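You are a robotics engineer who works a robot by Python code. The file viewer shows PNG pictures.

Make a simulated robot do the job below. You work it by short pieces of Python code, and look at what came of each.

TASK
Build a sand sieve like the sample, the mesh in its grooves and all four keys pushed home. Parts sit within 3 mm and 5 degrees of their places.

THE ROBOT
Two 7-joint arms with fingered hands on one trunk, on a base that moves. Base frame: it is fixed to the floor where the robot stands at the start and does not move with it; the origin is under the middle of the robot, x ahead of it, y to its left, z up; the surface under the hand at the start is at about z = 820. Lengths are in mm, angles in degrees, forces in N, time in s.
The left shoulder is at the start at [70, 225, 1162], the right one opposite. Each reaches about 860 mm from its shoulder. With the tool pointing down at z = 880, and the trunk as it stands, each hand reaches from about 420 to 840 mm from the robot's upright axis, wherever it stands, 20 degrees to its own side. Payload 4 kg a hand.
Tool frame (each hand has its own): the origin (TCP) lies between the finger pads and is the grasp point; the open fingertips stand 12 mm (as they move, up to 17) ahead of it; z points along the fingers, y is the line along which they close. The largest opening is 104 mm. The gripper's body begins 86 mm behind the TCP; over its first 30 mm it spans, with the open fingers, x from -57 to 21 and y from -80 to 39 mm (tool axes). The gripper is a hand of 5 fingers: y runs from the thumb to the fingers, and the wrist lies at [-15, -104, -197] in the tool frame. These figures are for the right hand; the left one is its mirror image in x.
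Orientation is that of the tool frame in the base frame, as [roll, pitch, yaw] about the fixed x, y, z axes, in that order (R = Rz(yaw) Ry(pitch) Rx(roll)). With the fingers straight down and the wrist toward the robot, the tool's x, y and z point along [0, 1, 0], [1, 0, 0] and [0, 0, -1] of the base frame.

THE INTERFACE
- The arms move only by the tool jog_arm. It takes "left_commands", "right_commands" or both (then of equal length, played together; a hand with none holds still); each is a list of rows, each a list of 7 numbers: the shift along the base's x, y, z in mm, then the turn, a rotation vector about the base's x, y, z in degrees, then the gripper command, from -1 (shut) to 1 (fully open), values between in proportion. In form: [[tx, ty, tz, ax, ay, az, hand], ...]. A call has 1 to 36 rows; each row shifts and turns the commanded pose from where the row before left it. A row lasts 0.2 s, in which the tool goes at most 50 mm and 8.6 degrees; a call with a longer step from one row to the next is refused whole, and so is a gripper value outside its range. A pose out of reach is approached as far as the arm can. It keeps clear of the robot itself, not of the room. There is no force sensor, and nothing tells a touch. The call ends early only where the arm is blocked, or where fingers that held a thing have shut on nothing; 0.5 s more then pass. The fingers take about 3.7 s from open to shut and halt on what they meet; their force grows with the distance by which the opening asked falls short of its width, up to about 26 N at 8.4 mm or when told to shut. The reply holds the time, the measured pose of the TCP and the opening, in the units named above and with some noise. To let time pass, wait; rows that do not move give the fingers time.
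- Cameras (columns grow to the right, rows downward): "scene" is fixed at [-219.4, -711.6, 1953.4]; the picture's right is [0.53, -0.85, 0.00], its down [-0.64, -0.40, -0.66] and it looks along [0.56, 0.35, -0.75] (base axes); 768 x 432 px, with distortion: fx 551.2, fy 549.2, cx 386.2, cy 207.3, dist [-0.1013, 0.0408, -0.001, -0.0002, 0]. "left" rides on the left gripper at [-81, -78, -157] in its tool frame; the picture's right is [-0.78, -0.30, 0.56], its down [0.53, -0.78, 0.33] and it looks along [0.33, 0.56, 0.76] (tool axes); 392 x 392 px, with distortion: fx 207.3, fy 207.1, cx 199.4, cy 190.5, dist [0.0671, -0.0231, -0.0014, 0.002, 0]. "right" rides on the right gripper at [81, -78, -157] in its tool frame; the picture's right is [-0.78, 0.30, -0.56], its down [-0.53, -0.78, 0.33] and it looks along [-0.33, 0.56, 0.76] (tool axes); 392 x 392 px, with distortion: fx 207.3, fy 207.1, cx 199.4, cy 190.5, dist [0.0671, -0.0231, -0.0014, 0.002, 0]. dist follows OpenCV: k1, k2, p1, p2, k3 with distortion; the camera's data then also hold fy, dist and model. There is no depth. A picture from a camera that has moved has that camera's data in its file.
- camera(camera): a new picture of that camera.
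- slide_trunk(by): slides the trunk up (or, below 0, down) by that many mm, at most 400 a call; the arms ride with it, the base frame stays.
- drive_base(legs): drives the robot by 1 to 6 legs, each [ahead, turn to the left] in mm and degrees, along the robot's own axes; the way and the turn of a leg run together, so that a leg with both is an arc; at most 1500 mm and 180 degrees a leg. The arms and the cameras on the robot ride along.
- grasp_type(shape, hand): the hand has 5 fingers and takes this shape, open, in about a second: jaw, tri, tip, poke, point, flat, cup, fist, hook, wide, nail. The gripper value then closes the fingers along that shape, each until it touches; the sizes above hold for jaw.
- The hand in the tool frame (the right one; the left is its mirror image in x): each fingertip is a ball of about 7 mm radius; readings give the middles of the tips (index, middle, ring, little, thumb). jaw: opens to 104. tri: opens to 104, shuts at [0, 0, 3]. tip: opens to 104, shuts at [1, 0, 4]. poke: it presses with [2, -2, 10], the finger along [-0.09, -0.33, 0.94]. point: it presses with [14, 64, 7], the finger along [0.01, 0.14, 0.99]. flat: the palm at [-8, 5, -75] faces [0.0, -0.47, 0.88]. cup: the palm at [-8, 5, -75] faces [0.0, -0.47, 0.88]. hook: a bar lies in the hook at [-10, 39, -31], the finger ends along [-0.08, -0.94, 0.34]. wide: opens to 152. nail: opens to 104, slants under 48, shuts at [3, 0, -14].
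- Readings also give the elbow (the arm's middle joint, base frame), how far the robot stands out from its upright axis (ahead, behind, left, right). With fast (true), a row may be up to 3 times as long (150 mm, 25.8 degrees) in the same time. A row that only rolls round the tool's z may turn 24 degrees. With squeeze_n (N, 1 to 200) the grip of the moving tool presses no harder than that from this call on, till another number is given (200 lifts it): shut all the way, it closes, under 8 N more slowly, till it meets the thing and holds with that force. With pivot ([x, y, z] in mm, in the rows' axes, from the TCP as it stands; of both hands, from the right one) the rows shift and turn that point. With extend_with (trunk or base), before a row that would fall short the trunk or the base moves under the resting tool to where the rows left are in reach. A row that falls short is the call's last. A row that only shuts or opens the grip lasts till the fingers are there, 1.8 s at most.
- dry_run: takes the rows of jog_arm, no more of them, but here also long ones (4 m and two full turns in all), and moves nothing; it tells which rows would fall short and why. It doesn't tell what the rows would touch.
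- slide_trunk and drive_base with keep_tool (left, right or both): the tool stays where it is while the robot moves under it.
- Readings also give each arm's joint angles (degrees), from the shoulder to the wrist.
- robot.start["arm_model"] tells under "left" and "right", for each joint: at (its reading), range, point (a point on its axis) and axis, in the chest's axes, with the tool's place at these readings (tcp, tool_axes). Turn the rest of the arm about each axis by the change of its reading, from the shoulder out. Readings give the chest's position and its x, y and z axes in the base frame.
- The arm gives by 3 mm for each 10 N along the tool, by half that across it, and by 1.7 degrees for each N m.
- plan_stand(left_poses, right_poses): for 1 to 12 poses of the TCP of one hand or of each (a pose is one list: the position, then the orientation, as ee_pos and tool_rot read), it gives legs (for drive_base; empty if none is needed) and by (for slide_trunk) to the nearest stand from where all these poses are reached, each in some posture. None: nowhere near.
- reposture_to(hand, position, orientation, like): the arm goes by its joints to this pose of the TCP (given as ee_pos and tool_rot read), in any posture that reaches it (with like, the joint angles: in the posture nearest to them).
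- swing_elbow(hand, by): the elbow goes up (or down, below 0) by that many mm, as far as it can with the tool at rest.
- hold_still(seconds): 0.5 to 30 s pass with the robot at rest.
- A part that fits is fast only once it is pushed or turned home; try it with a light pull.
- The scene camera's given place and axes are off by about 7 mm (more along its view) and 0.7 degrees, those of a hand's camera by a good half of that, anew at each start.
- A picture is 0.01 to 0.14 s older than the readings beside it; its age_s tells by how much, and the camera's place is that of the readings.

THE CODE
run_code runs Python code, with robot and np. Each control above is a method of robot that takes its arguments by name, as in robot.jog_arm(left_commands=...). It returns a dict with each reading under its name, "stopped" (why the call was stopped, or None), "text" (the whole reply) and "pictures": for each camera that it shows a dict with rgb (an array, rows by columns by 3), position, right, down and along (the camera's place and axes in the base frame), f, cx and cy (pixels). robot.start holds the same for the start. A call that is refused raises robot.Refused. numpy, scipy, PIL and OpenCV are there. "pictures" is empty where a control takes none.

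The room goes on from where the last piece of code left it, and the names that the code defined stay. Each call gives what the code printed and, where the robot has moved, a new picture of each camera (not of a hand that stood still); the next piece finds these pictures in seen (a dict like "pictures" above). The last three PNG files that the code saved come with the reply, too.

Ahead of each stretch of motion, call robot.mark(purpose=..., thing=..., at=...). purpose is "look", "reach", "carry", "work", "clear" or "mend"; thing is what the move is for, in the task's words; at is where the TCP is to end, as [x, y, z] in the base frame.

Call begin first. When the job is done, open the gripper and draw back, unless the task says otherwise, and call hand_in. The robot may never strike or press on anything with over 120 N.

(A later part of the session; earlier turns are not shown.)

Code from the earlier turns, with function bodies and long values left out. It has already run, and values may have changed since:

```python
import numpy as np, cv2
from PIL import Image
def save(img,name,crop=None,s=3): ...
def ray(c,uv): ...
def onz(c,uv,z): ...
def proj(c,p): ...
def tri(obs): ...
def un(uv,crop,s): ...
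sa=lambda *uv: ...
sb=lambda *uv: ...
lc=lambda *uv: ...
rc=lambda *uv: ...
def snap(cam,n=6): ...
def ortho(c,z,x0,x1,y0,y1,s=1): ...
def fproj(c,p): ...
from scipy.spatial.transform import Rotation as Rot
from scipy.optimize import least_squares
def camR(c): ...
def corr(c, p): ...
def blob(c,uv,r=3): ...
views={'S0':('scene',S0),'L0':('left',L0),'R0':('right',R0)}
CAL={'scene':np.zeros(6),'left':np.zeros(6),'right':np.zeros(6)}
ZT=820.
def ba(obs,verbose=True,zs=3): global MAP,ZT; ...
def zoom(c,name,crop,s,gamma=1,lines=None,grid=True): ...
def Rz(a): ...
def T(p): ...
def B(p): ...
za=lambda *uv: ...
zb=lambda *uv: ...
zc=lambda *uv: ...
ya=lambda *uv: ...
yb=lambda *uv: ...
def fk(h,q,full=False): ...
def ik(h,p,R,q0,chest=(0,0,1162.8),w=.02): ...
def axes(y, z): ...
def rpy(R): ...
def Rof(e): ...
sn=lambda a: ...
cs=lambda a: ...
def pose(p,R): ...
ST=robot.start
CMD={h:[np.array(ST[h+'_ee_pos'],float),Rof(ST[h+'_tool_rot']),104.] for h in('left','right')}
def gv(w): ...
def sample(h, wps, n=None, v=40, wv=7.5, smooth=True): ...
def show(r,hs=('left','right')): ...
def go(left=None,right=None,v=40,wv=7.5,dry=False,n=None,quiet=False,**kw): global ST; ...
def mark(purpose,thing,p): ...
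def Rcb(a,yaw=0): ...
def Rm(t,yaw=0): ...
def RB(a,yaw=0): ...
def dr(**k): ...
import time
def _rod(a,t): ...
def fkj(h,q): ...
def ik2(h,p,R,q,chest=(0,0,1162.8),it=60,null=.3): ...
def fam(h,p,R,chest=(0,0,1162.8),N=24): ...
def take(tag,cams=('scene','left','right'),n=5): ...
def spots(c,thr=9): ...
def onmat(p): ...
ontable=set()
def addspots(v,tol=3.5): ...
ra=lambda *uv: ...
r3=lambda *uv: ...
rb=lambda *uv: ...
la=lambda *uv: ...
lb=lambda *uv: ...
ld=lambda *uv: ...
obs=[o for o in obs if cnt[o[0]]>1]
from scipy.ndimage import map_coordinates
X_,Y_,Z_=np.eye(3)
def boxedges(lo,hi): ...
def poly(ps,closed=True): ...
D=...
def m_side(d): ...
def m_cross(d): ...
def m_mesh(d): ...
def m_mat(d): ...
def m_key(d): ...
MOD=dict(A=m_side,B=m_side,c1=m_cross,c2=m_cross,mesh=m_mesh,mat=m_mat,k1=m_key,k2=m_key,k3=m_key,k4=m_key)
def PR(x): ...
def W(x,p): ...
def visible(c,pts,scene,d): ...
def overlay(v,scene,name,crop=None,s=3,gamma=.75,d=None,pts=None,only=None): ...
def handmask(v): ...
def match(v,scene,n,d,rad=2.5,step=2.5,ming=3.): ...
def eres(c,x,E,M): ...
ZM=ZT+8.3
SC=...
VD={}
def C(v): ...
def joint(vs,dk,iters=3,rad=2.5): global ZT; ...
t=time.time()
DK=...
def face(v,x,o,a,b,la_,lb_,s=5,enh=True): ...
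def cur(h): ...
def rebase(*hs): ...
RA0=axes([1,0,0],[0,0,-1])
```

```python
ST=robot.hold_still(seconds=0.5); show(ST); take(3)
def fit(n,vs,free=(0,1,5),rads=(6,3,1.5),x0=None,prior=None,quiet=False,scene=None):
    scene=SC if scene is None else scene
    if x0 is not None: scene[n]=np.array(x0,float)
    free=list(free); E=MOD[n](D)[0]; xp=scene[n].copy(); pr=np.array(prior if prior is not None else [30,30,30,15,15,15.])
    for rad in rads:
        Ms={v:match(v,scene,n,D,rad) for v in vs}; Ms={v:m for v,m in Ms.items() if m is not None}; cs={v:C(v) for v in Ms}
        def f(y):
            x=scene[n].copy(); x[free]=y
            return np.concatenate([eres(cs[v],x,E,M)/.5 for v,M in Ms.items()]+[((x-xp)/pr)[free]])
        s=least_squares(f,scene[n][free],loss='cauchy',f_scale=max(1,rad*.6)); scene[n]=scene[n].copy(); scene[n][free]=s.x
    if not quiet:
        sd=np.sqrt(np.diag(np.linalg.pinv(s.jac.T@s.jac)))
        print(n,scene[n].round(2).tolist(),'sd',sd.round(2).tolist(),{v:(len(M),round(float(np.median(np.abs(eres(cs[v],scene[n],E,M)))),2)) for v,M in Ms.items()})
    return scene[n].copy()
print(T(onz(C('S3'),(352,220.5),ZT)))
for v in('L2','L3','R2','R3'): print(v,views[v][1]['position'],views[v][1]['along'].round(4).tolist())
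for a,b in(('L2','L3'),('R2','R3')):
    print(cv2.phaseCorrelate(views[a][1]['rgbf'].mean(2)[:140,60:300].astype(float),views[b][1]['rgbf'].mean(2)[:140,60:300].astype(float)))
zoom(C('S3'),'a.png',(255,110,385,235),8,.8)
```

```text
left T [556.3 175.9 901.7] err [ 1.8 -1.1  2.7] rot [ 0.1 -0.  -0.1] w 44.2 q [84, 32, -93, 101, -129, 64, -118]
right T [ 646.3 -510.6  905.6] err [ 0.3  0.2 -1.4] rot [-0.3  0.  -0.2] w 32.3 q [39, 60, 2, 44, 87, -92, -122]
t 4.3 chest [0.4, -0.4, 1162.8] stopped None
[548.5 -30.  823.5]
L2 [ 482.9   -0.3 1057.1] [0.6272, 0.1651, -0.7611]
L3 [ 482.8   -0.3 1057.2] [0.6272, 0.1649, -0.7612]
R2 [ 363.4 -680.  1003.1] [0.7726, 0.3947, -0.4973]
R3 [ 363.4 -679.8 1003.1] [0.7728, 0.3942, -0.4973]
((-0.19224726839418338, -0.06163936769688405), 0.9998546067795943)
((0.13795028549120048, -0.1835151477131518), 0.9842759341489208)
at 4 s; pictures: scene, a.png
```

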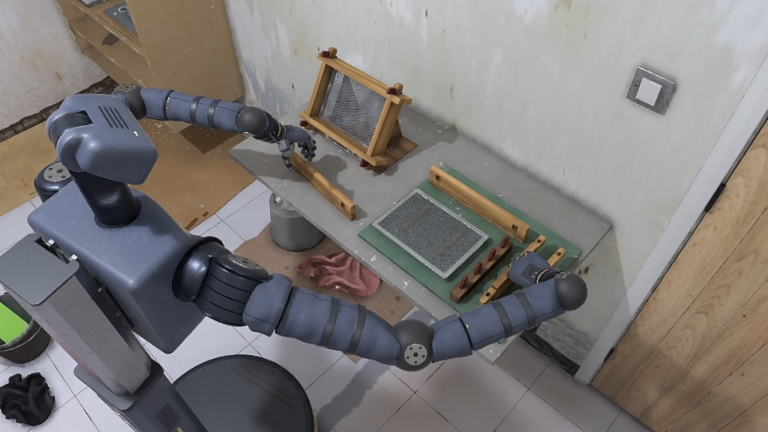

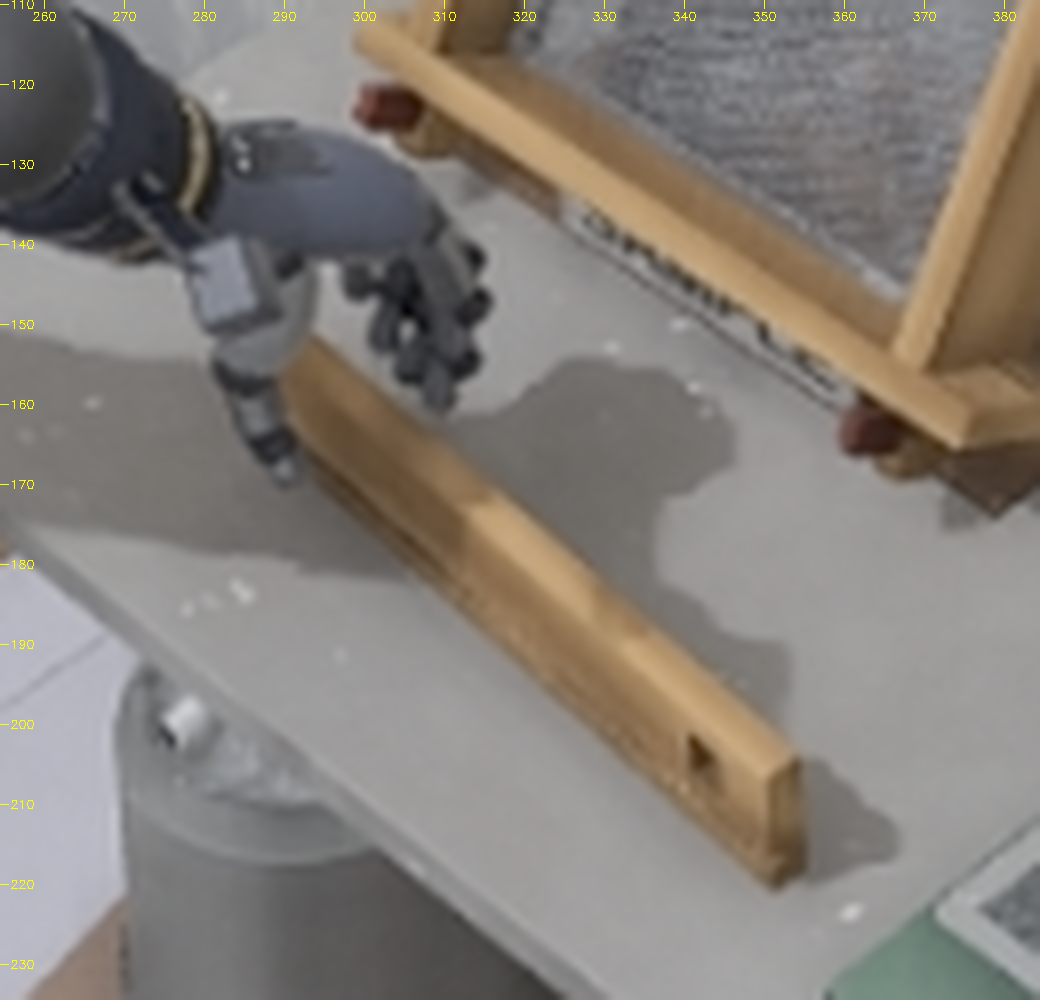

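```python
SC0={k:v.copy() for k,v in SC.items()}
fit('A',['S3'],x0=[568,129,ZT,0,0,-4.27],rads=(3,2,1.5))
fit('A',['S3','L3'],rads=(3,2,1.5))
def locate(v,names,scene=None,rads=(4,2,1.5),sig=(.25,1.5),usespots=True,quiet=False):
    # correct the hand's pose (about its TCP) from known things in its picture
    scene=SC if scene is None else scene; k,c0=views[v]; cb=corr(c0,CAL[k]); tcp=np.array(c0['st'][k+'_ee_pos']); Rc_=camR(cb)
    def tovd(y):
        Rw=Rot.from_rotvec(np.radians(B(y[:3]))).as_matrix(); pos=tcp+Rw@(cb['position']-tcp)+B(y[3:])
        return np.r_[Rc_@B(y[:3]),Rc_@(pos-cb['position'])]
    y=np.zeros(6); VD.pop(v,None); sp=spots(cb,7) if usespots else []
    for rad in rads:
        Ms={n:match(v,scene,n,D,rad) for n in names}; Ms={n:m for n,m in Ms.items() if m is not None}; Es={n:MOD[n](D)[0] for n in Ms}; so=[]
        if len(sp):
            for n,p in MAP.items():
                if n in ontable or n.startswith('mspot'):
                    if (p-cb['position'])@cb['along']<20: continue
                    d=np.linalg.norm(sp[:,:2]-fproj(C(v),p)[0],axis=1)
                    if d.min()<rad: so.append((p,sp[d.argmin(),:2]))
        def f(y):
            c=corr(cb,tovd(y))
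            return np.concatenate([eres(c,scene[n],Es[n],M)/.6 for n,M in Ms.items()]+[(fproj(c,p)[0]-uv)/.3 for p,uv in so]+[y[:3]/sig[0],y[3:]/sig[1]])
        y=least_squares(f,y,loss='cauchy',f_scale=max(1.2,rad*.6)).x; VD[v]=tovd(y)
    c0['dy']=y
    if not quiet: print(v,'true-read: rot',y[:3].round(2).tolist(),'tcp',y[3:].round(2).tolist(),'spots',len(so),{n:(len(M),round(float(np.median(np.abs(eres(C(v),scene[n],Es[n],M)))),2)) for n,M in Ms.items()})
    return y
locate('R3',['c1','c2','B','mesh','mat']); locate('L3',['mat','A'])
overlay('R3',SC,'a.png',(0,0,300,330),4); overlay('L3',SC,'b.png',(80,0,392,330),4)
```

```text
A [566.28, 127.98, 823.52, 0.0, 0.0, -5.05] sd [0.25, 0.84, 0.18] {'S3': (84, 0.11)}
A [567.0, 128.53, 823.52, 0.0, 0.0, -5.0] sd [0.11, 0.73, 0.08] {'S3': (86, 0.22), 'L3': (81, 0.2)}
R3 true-read: rot [0.01, -0.05, -0.12] tcp [-1.16, 1.31, 0.79] spots 2 {'c1': (136, 0.13), 'c2': (192, 0.11), 'B': (80, 0.17), 'mesh': (112, 0.14), 'mat': (21, 0.19)}
L3 true-read: rot [-0.02, -0.21, 0.01] tcp [-0.49, -1.14, 0.27] spots 3 {'mat': (26, 0.1), 'A': (82, 0.15)}
at 4 s; pictures: a.png, b.png
```

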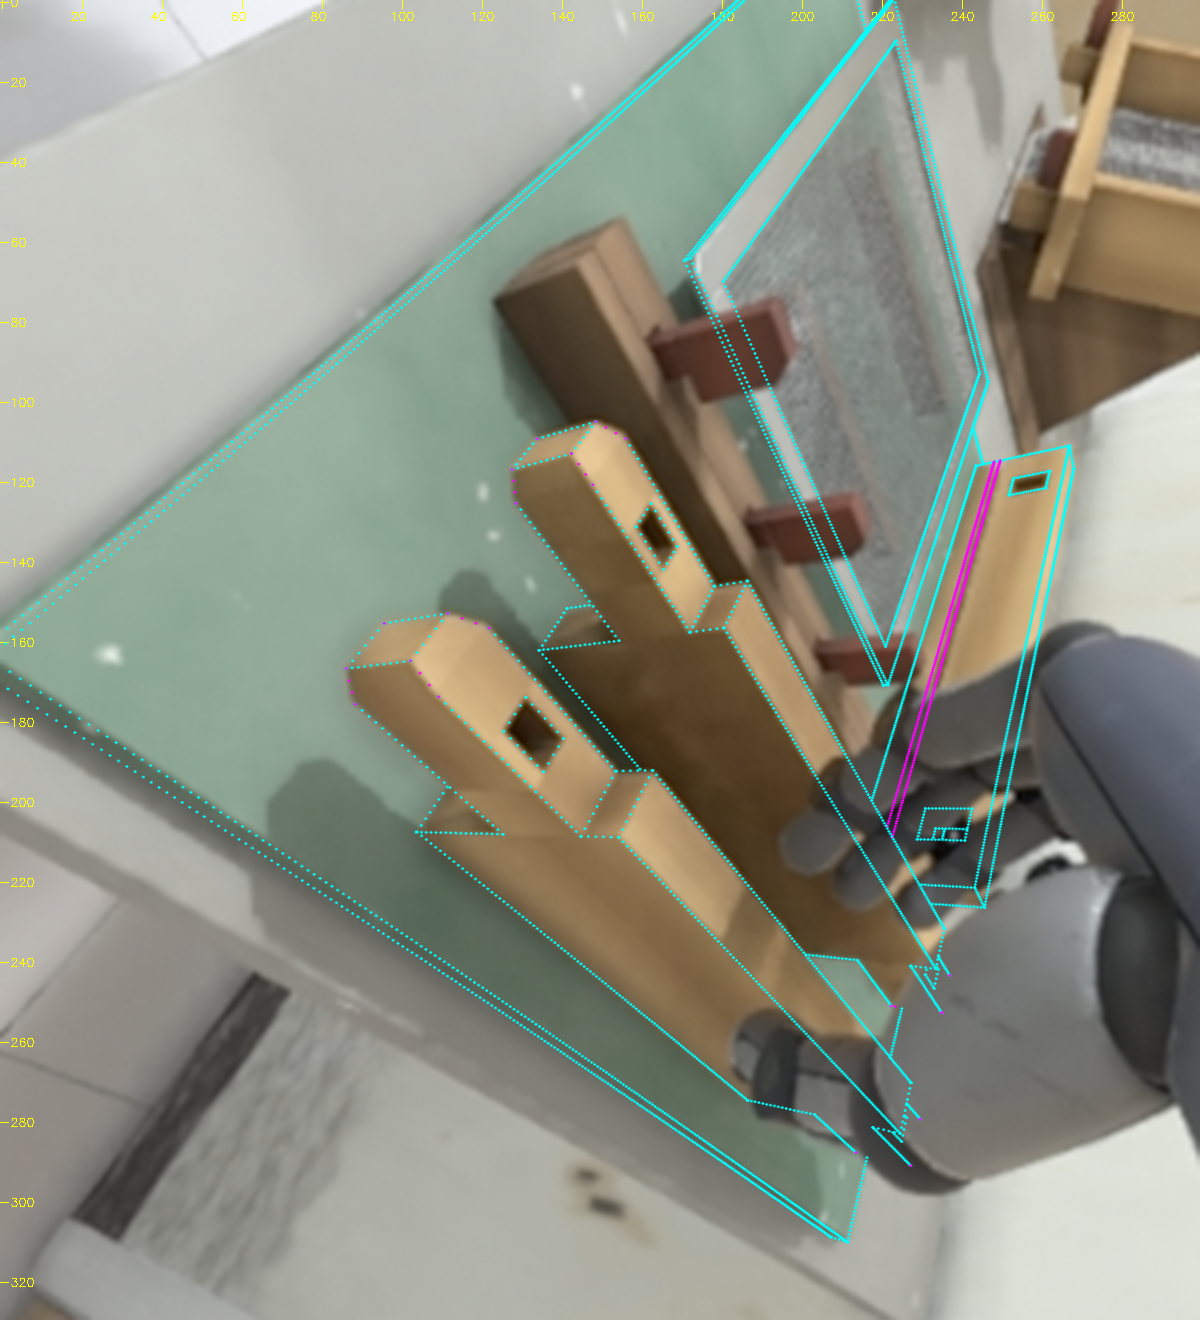

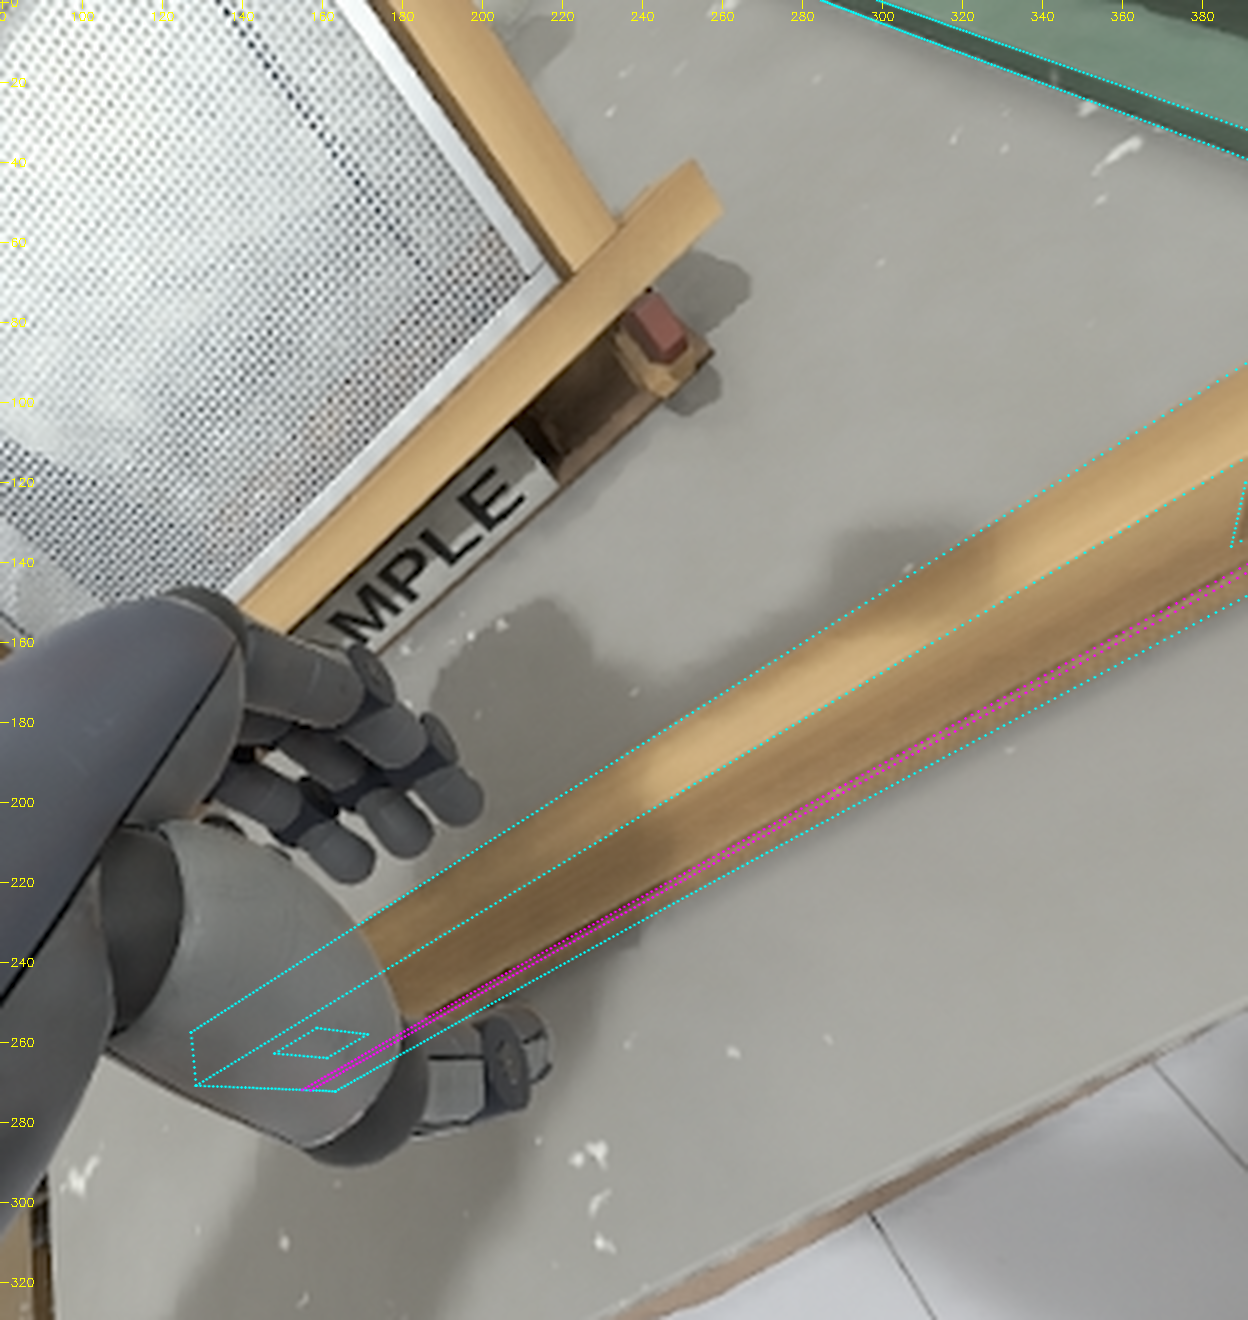

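```python
rebase('left','right')
mark('reach','long side and right cross bar',[566.2,120.5,864])
r=go(left=[([565,128,900],Rz(-5)@RA0,44),([566.2,120.5,890],None,44),([566.2,120.5,864],None,36)],right=[([650,-511.6,867.5],Rcb(30,-.2),32)],v=16)
take(4)
locate('R4',['c1','c2','B','mesh','mat']); locate('L4',['mat','A'])
overlay('R4',SC,'a.png',(0,0,300,330),4); overlay('L4',SC,'b.png',(80,0,392,330),4)
```

```text
left T [565.5 120.  863. ] err [-0.7 -0.5 -1. ] rot [0.1 0.1 0.3] w 33.9 q [80, 22, -95, 95, -134, 64, -113]
right T [ 652.3 -513.   867.1] err [ 2.3 -1.4 -0.4] rot [-0.3  0.  -0.2] w 32.3 q [41, 57, 0, 37, 85, -90, -129]
t 6.0 chest [0.5, -0.6, 1162.8] stopped None
R4 true-read: rot [0.05, -0.1, -0.11] tcp [0.66, 1.27, 1.19] spots 2 {'c1': (121, 0.12), 'c2': (159, 0.1), 'B': (43, 0.25), 'mesh': (90, 0.17), 'mat': (35, 0.4)}
L4 true-read: rot [-0.33, -0.05, -0.13] tcp [-0.44, -0.5, -0.61] spots 3 {'mat': (56, 0.2), 'A': (137, 0.22)}
at 6 s; pictures: scene, right, left, a.png, b.png
```

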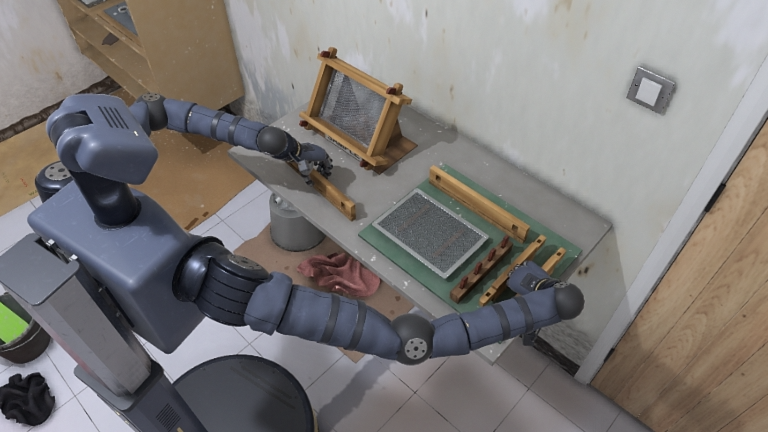

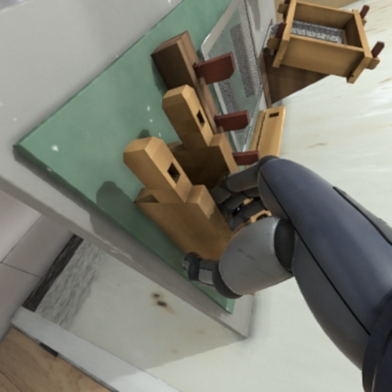

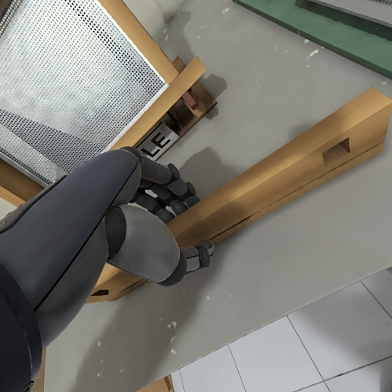

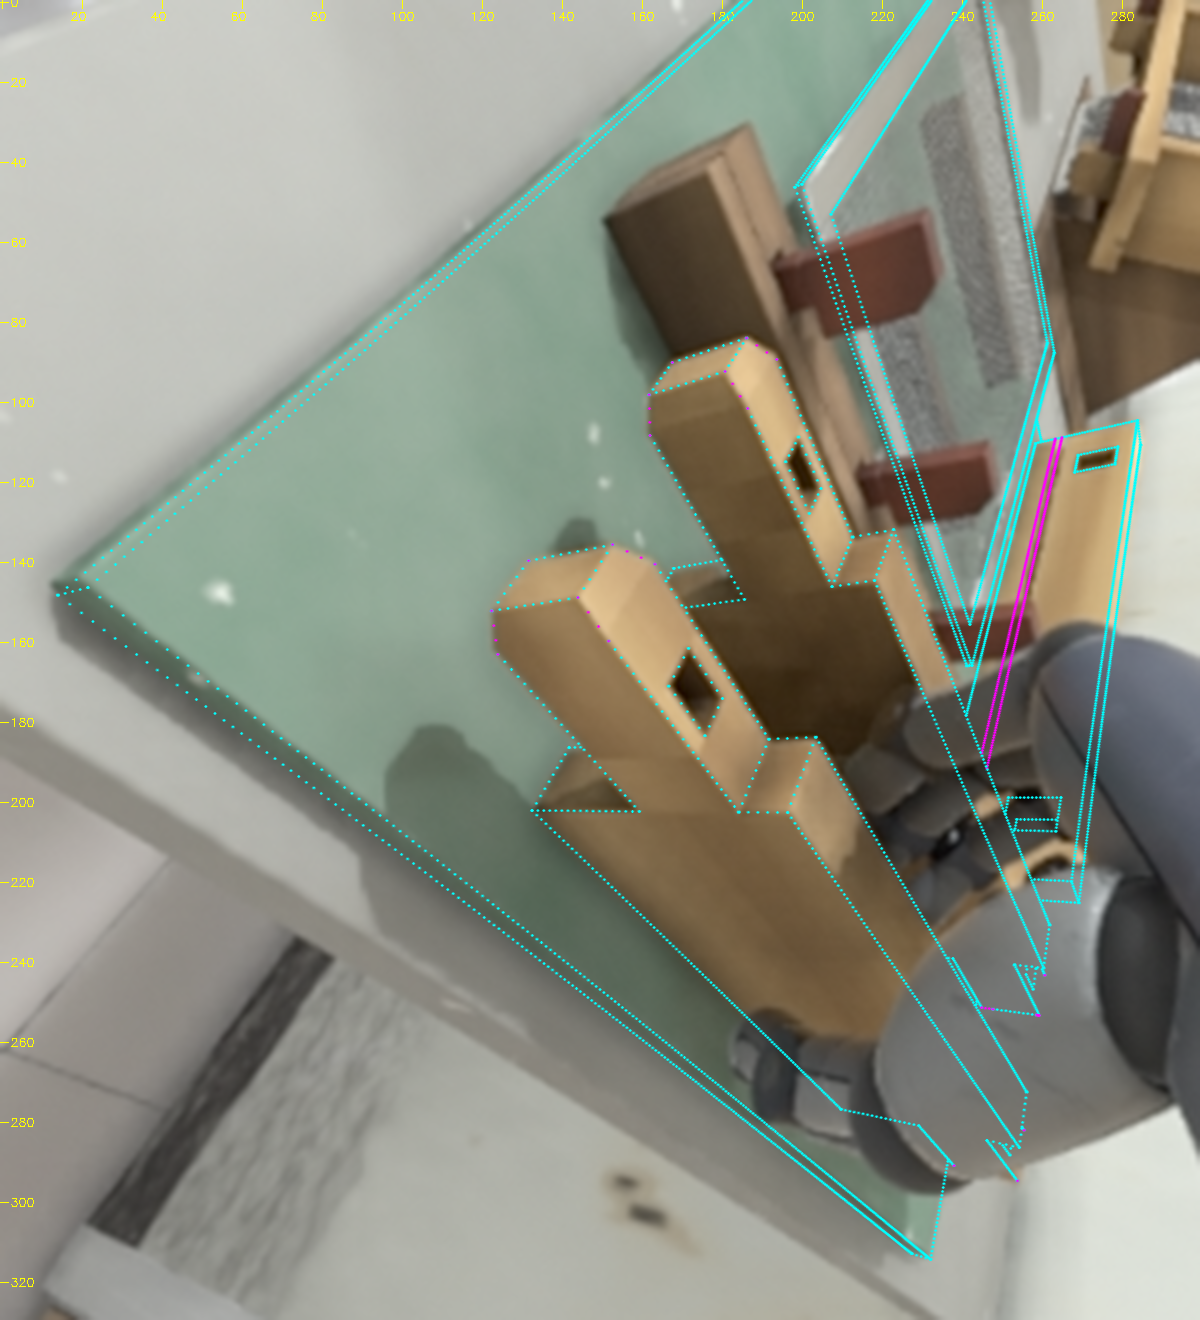

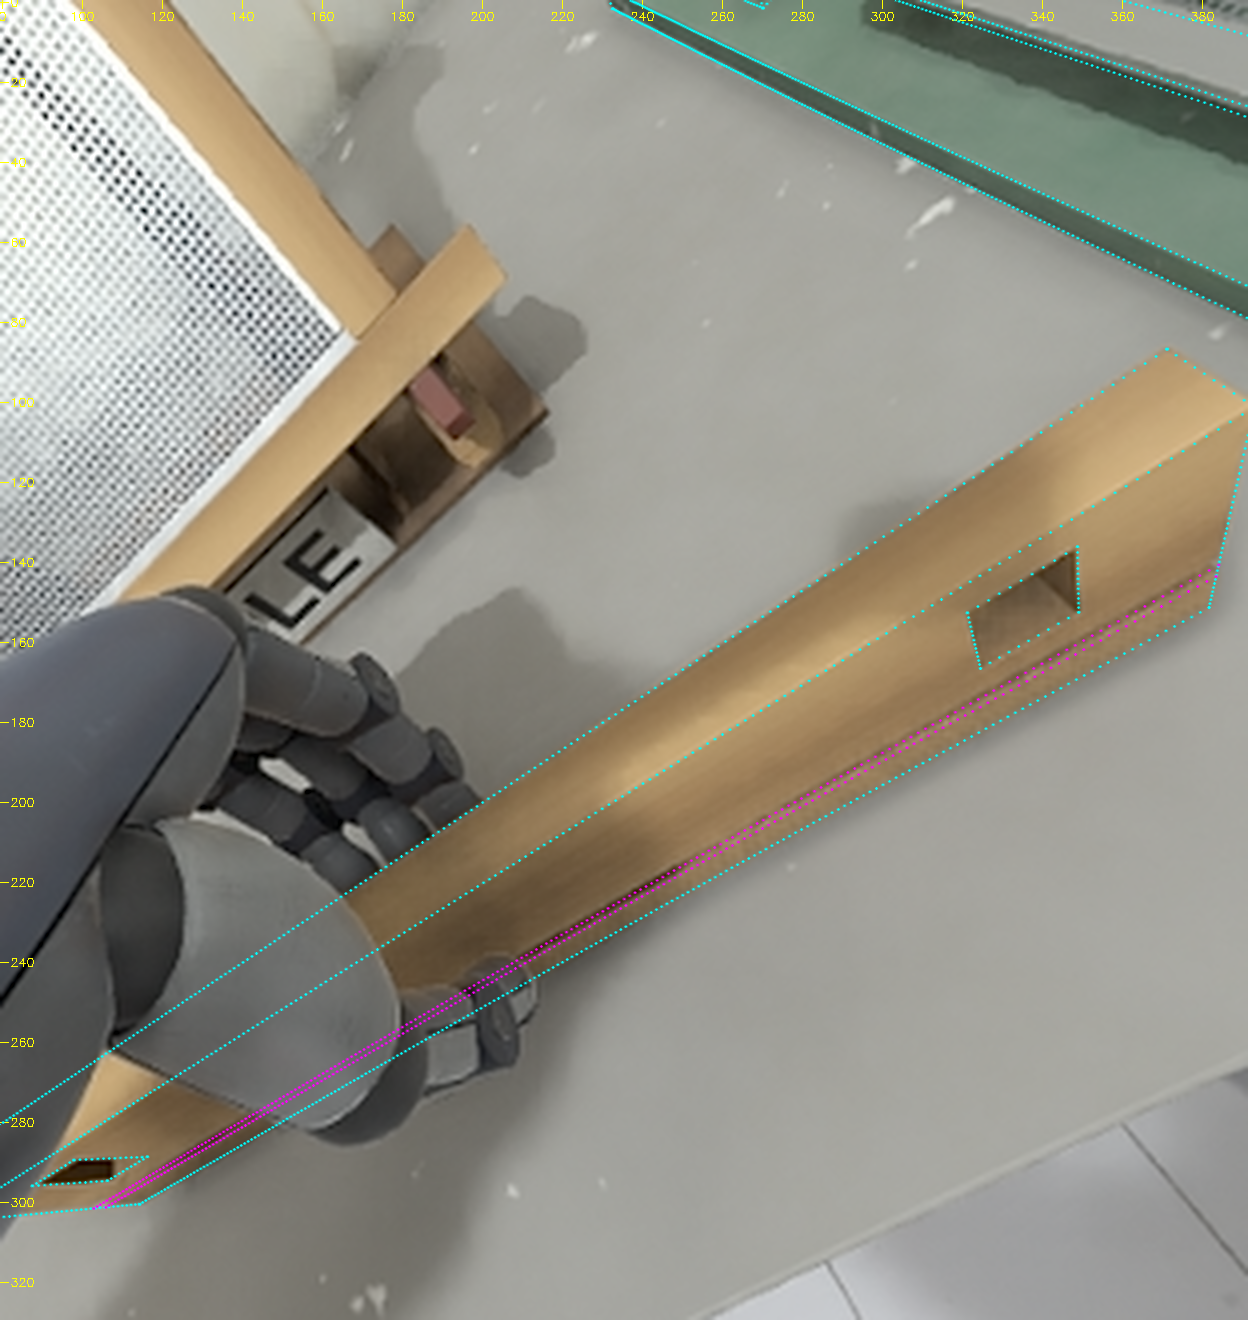

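```python
r=go(left=[(None,None,0)],right=[(None,None,0)],n=1)
print(ST['left_fingertips'],ST['right_fingertips'])
take(5)
locate('R5',['c1','B','mesh']); locate('L5',['mat'])
fit('c2',['R5'],free=range(6),rads=(4,2,1.5)); fit('A',['L5'],free=range(6),rads=(4,2,1.5))
overlay('R5',SC,'a.png',(0,0,300,330),4); overlay('L5',SC,'b.png',(80,0,392,330),4)
```

```text
left T [565.5 120.4 862.6] err [-0.7 -0.1 -1.4] rot [0.1 0.1 0.2] w 11.6 q [80, 22, -95, 95, -134, 64, -113]
right T [ 652.6 -512.8  867. ] err [ 2.6 -1.2 -0.5] rot [-0.3  0.  -0.2] w 9.8 q [41, 57, 0, 37, 85, -90, -129]
t 7.7 chest [0.7, -0.3, 1162.8] stopped None
[[-5.6, 13.0, 3.5], [9.6, 12.2, 4.0], [28.0, 10.3, -0.4], [43.2, 10.3, -12.0], [-1.3, -12.7, 1.7]] [[6.7, 12.4, 4.0], [-11.5, 10.9, 3.6], [-26.5, 7.6, 0.1], [-43.7, 7.8, -12.4], [1.8, -13.3, 1.4]]
R5 true-read: rot [0.11, -0.06, -0.11] tcp [0.65, 1.22, 0.67] spots 2 {'c1': (114, 0.12), 'B': (40, 0.26), 'mesh': (94, 0.18)}
L5 true-read: rot [0.01, -0.04, 0.02] tcp [-2.89, 0.14, -0.23] spots 3 {'mat': (56, 0.05)}
c2 [687.41, -508.38, 832.63, 1.85, -2.91, -2.45] sd [0.65, 0.75, 0.73, 0.96, 0.42, 0.27] {'R5': (88, 0.47)}
A [566.03, 129.49, 828.01, 2.24, 0.26, -4.52] sd [0.52, 0.44, 1.42, 0.54, 0.6, 0.27] {'L5': (58, 0.35)}
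at 8 s; pictures: scene, right, left, a.png, b.png
```

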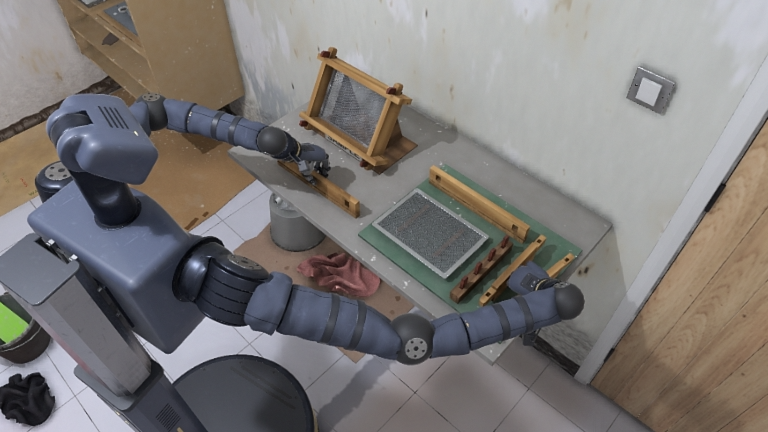

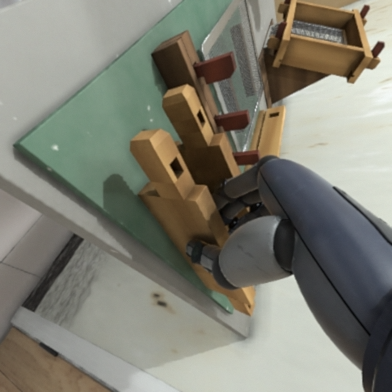

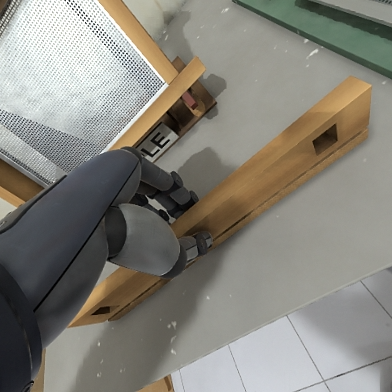

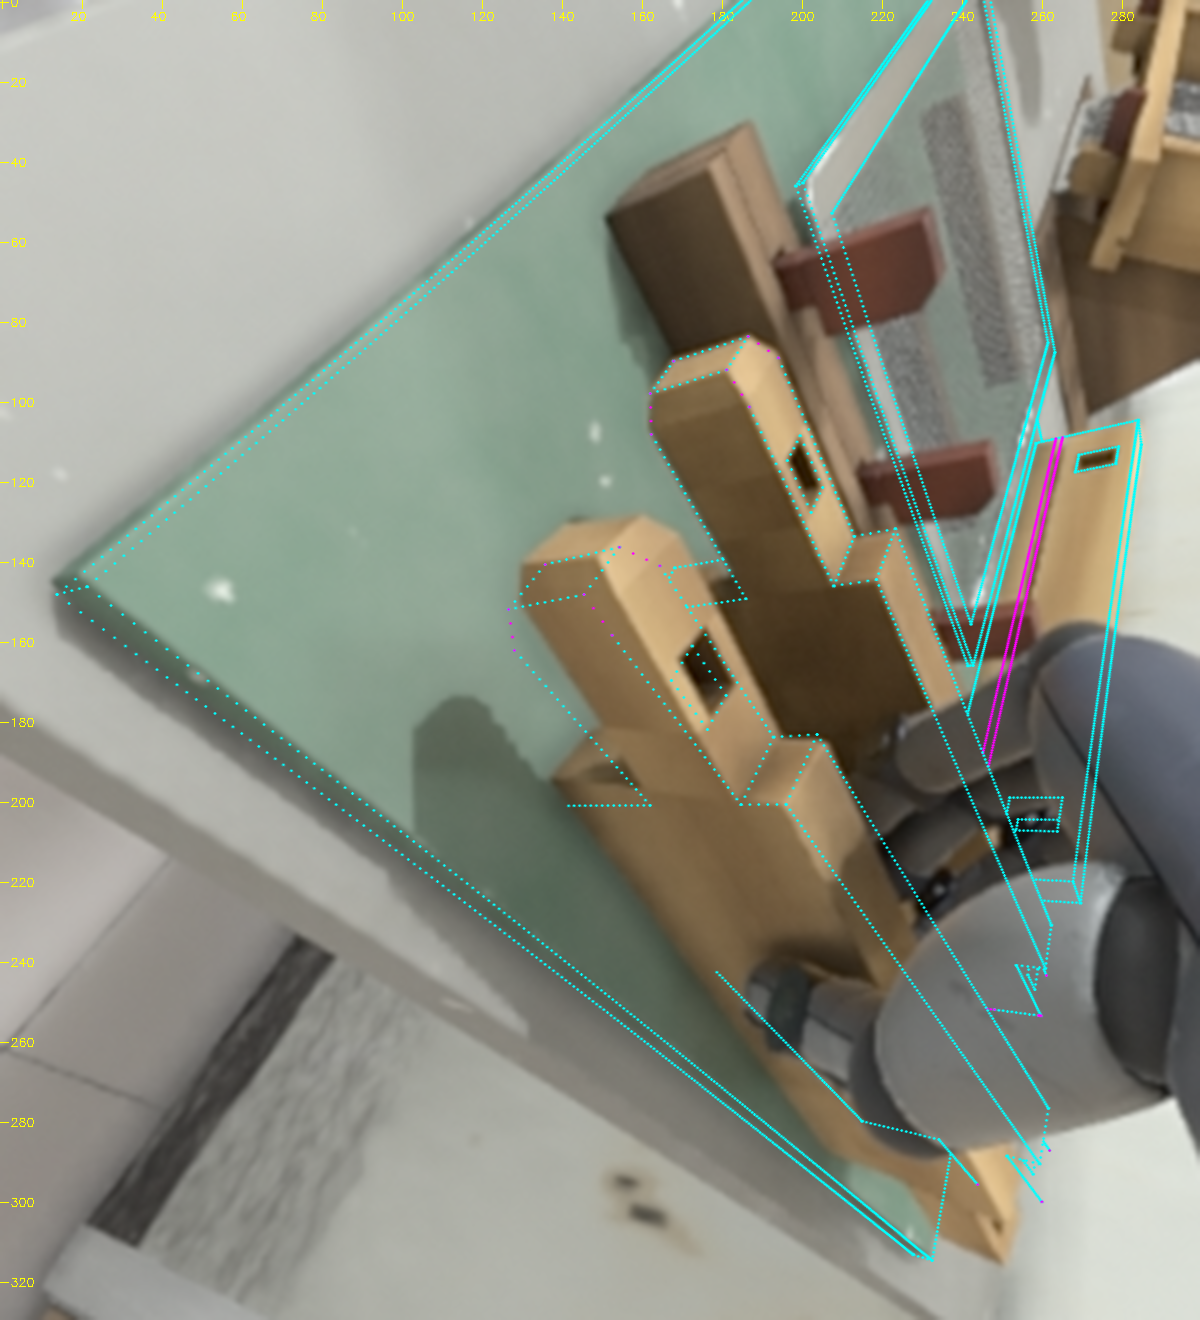

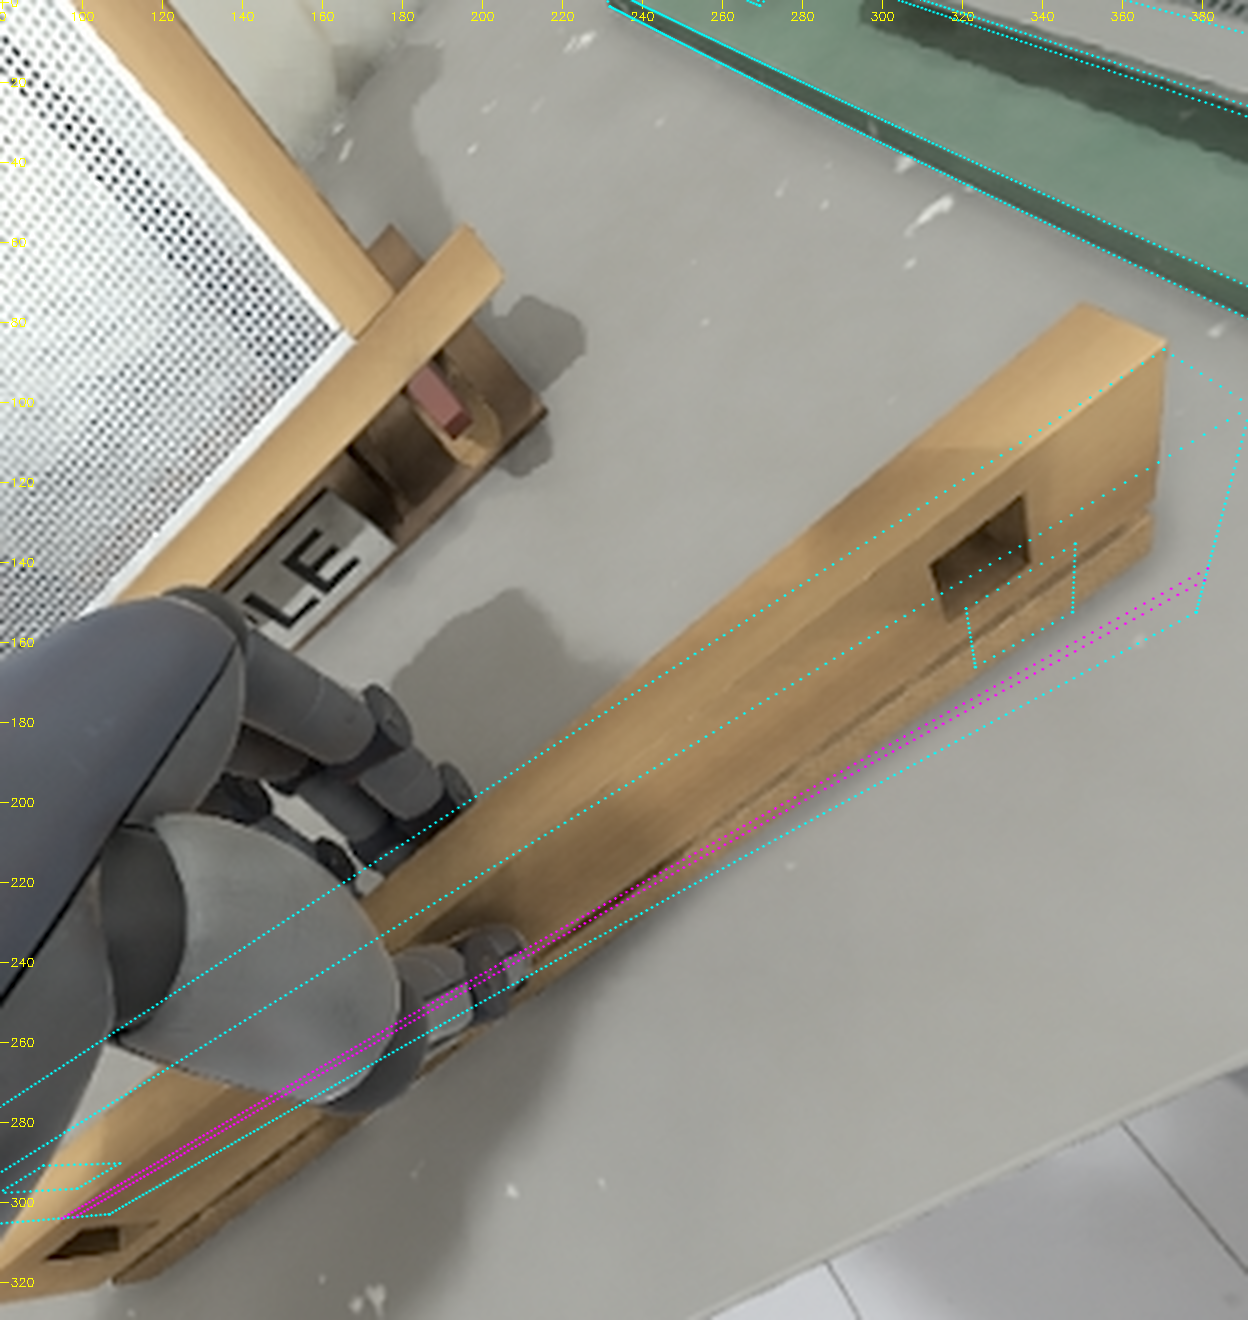

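```python
def pnp(n,ob,free=range(6),prior=(30,30,30,15,15,15)):
    free=list(free); xp=SC[n].copy()
    def f(y):
        x=xp.copy(); x[free]=y
        return np.concatenate([(fproj(C(v),W(x,p))[0]-uv)/.7 for v,p,uv in ob]+[((x-xp)/prior)[free]])
    s=least_squares(f,xp[free]); SC[n]=xp.copy(); SC[n][free]=s.x; print('pnp',n,SC[n].round(2).tolist(),(s.fun[:2*len(ob)]*.7).round(1).tolist())
VD['L5']=VD['L4'].copy(); views['L5'][1]['dy']=views['L4'][1]['dy']
a4=lambda *uv:un(uv,(0,0),4); b4=lambda *uv:un(uv,(80,0),4)
pnp('A',[('L5',(-8,-160,59),b4(1167,343)),('L5',(8,-160,59),b4(1085,302)),('L5',(-8,-160,0),b4(1152,553)),('L5',(-8,-136.6,50.4),b4(1025,494)),('L5',(-8,-119.4,50.4),b4(929,567)),('L5',(-8,136.6,50.4),b4(45,1260))])
pnp('c2',[('R5',(-131,-5.7,47),a4(600,562)),('R5',(-131,5.7,47),a4(643,514)),('R5',(-131,-5.7,30),a4(521,566)),('R5',(-84.7,-8.2,0),a4(551,777)),('R5',(-84.7,8.2,59.2),a4(822,738)),('R5',(-105.8,0,49.5),a4(705,665)),('R5',(105.8,0,49.5),a4(994,1226))])
fit('c2',['R5'],free=range(6),rads=(2,1.5)); fit('A',['L5'],free=range(6),rads=(2,1.5))
overlay('R5',SC,'a.png',(100,100,300,330),5,only=['c2']); overlay('L5',SC,'b.png',(70,50,392,340),4,only=['A'])
Image.fromarray(face('L5',SC['A'],(-8,-90,-8),-Y_,Z_,80,75,12,False)).save('c.png')
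```

```text
pnp A [565.42, 126.45, 822.75, -0.73, 0.45, 1.45] [0.7, 0.3, -0.7, 0.4, 0.3, -0.4, -0.2, -0.2, -0.0, -0.2, -0.1, -0.0]
pnp c2 [682.73, -514.64, 830.82, 7.52, -0.55, -9.07] [-0.4, -1.6, 0.0, 0.5, 0.9, -0.4, -0.4, 0.2, -0.6, 0.0, 0.1, 1.7, 0.4, -0.4]
c2 [680.6, -514.02, 832.63, 7.79, -0.11, -7.65] sd [0.23, 0.2, 0.22, 0.23, 0.1, 0.1] {'R5': (175, 0.09)}
A [565.04, 126.69, 823.36, -0.45, 1.08, 1.59] sd [0.12, 0.16, 0.23, 0.12, 0.15, 0.07] {'L5': (172, 0.14)}
at 8 s; pictures: a.png, b.png, c.png
```

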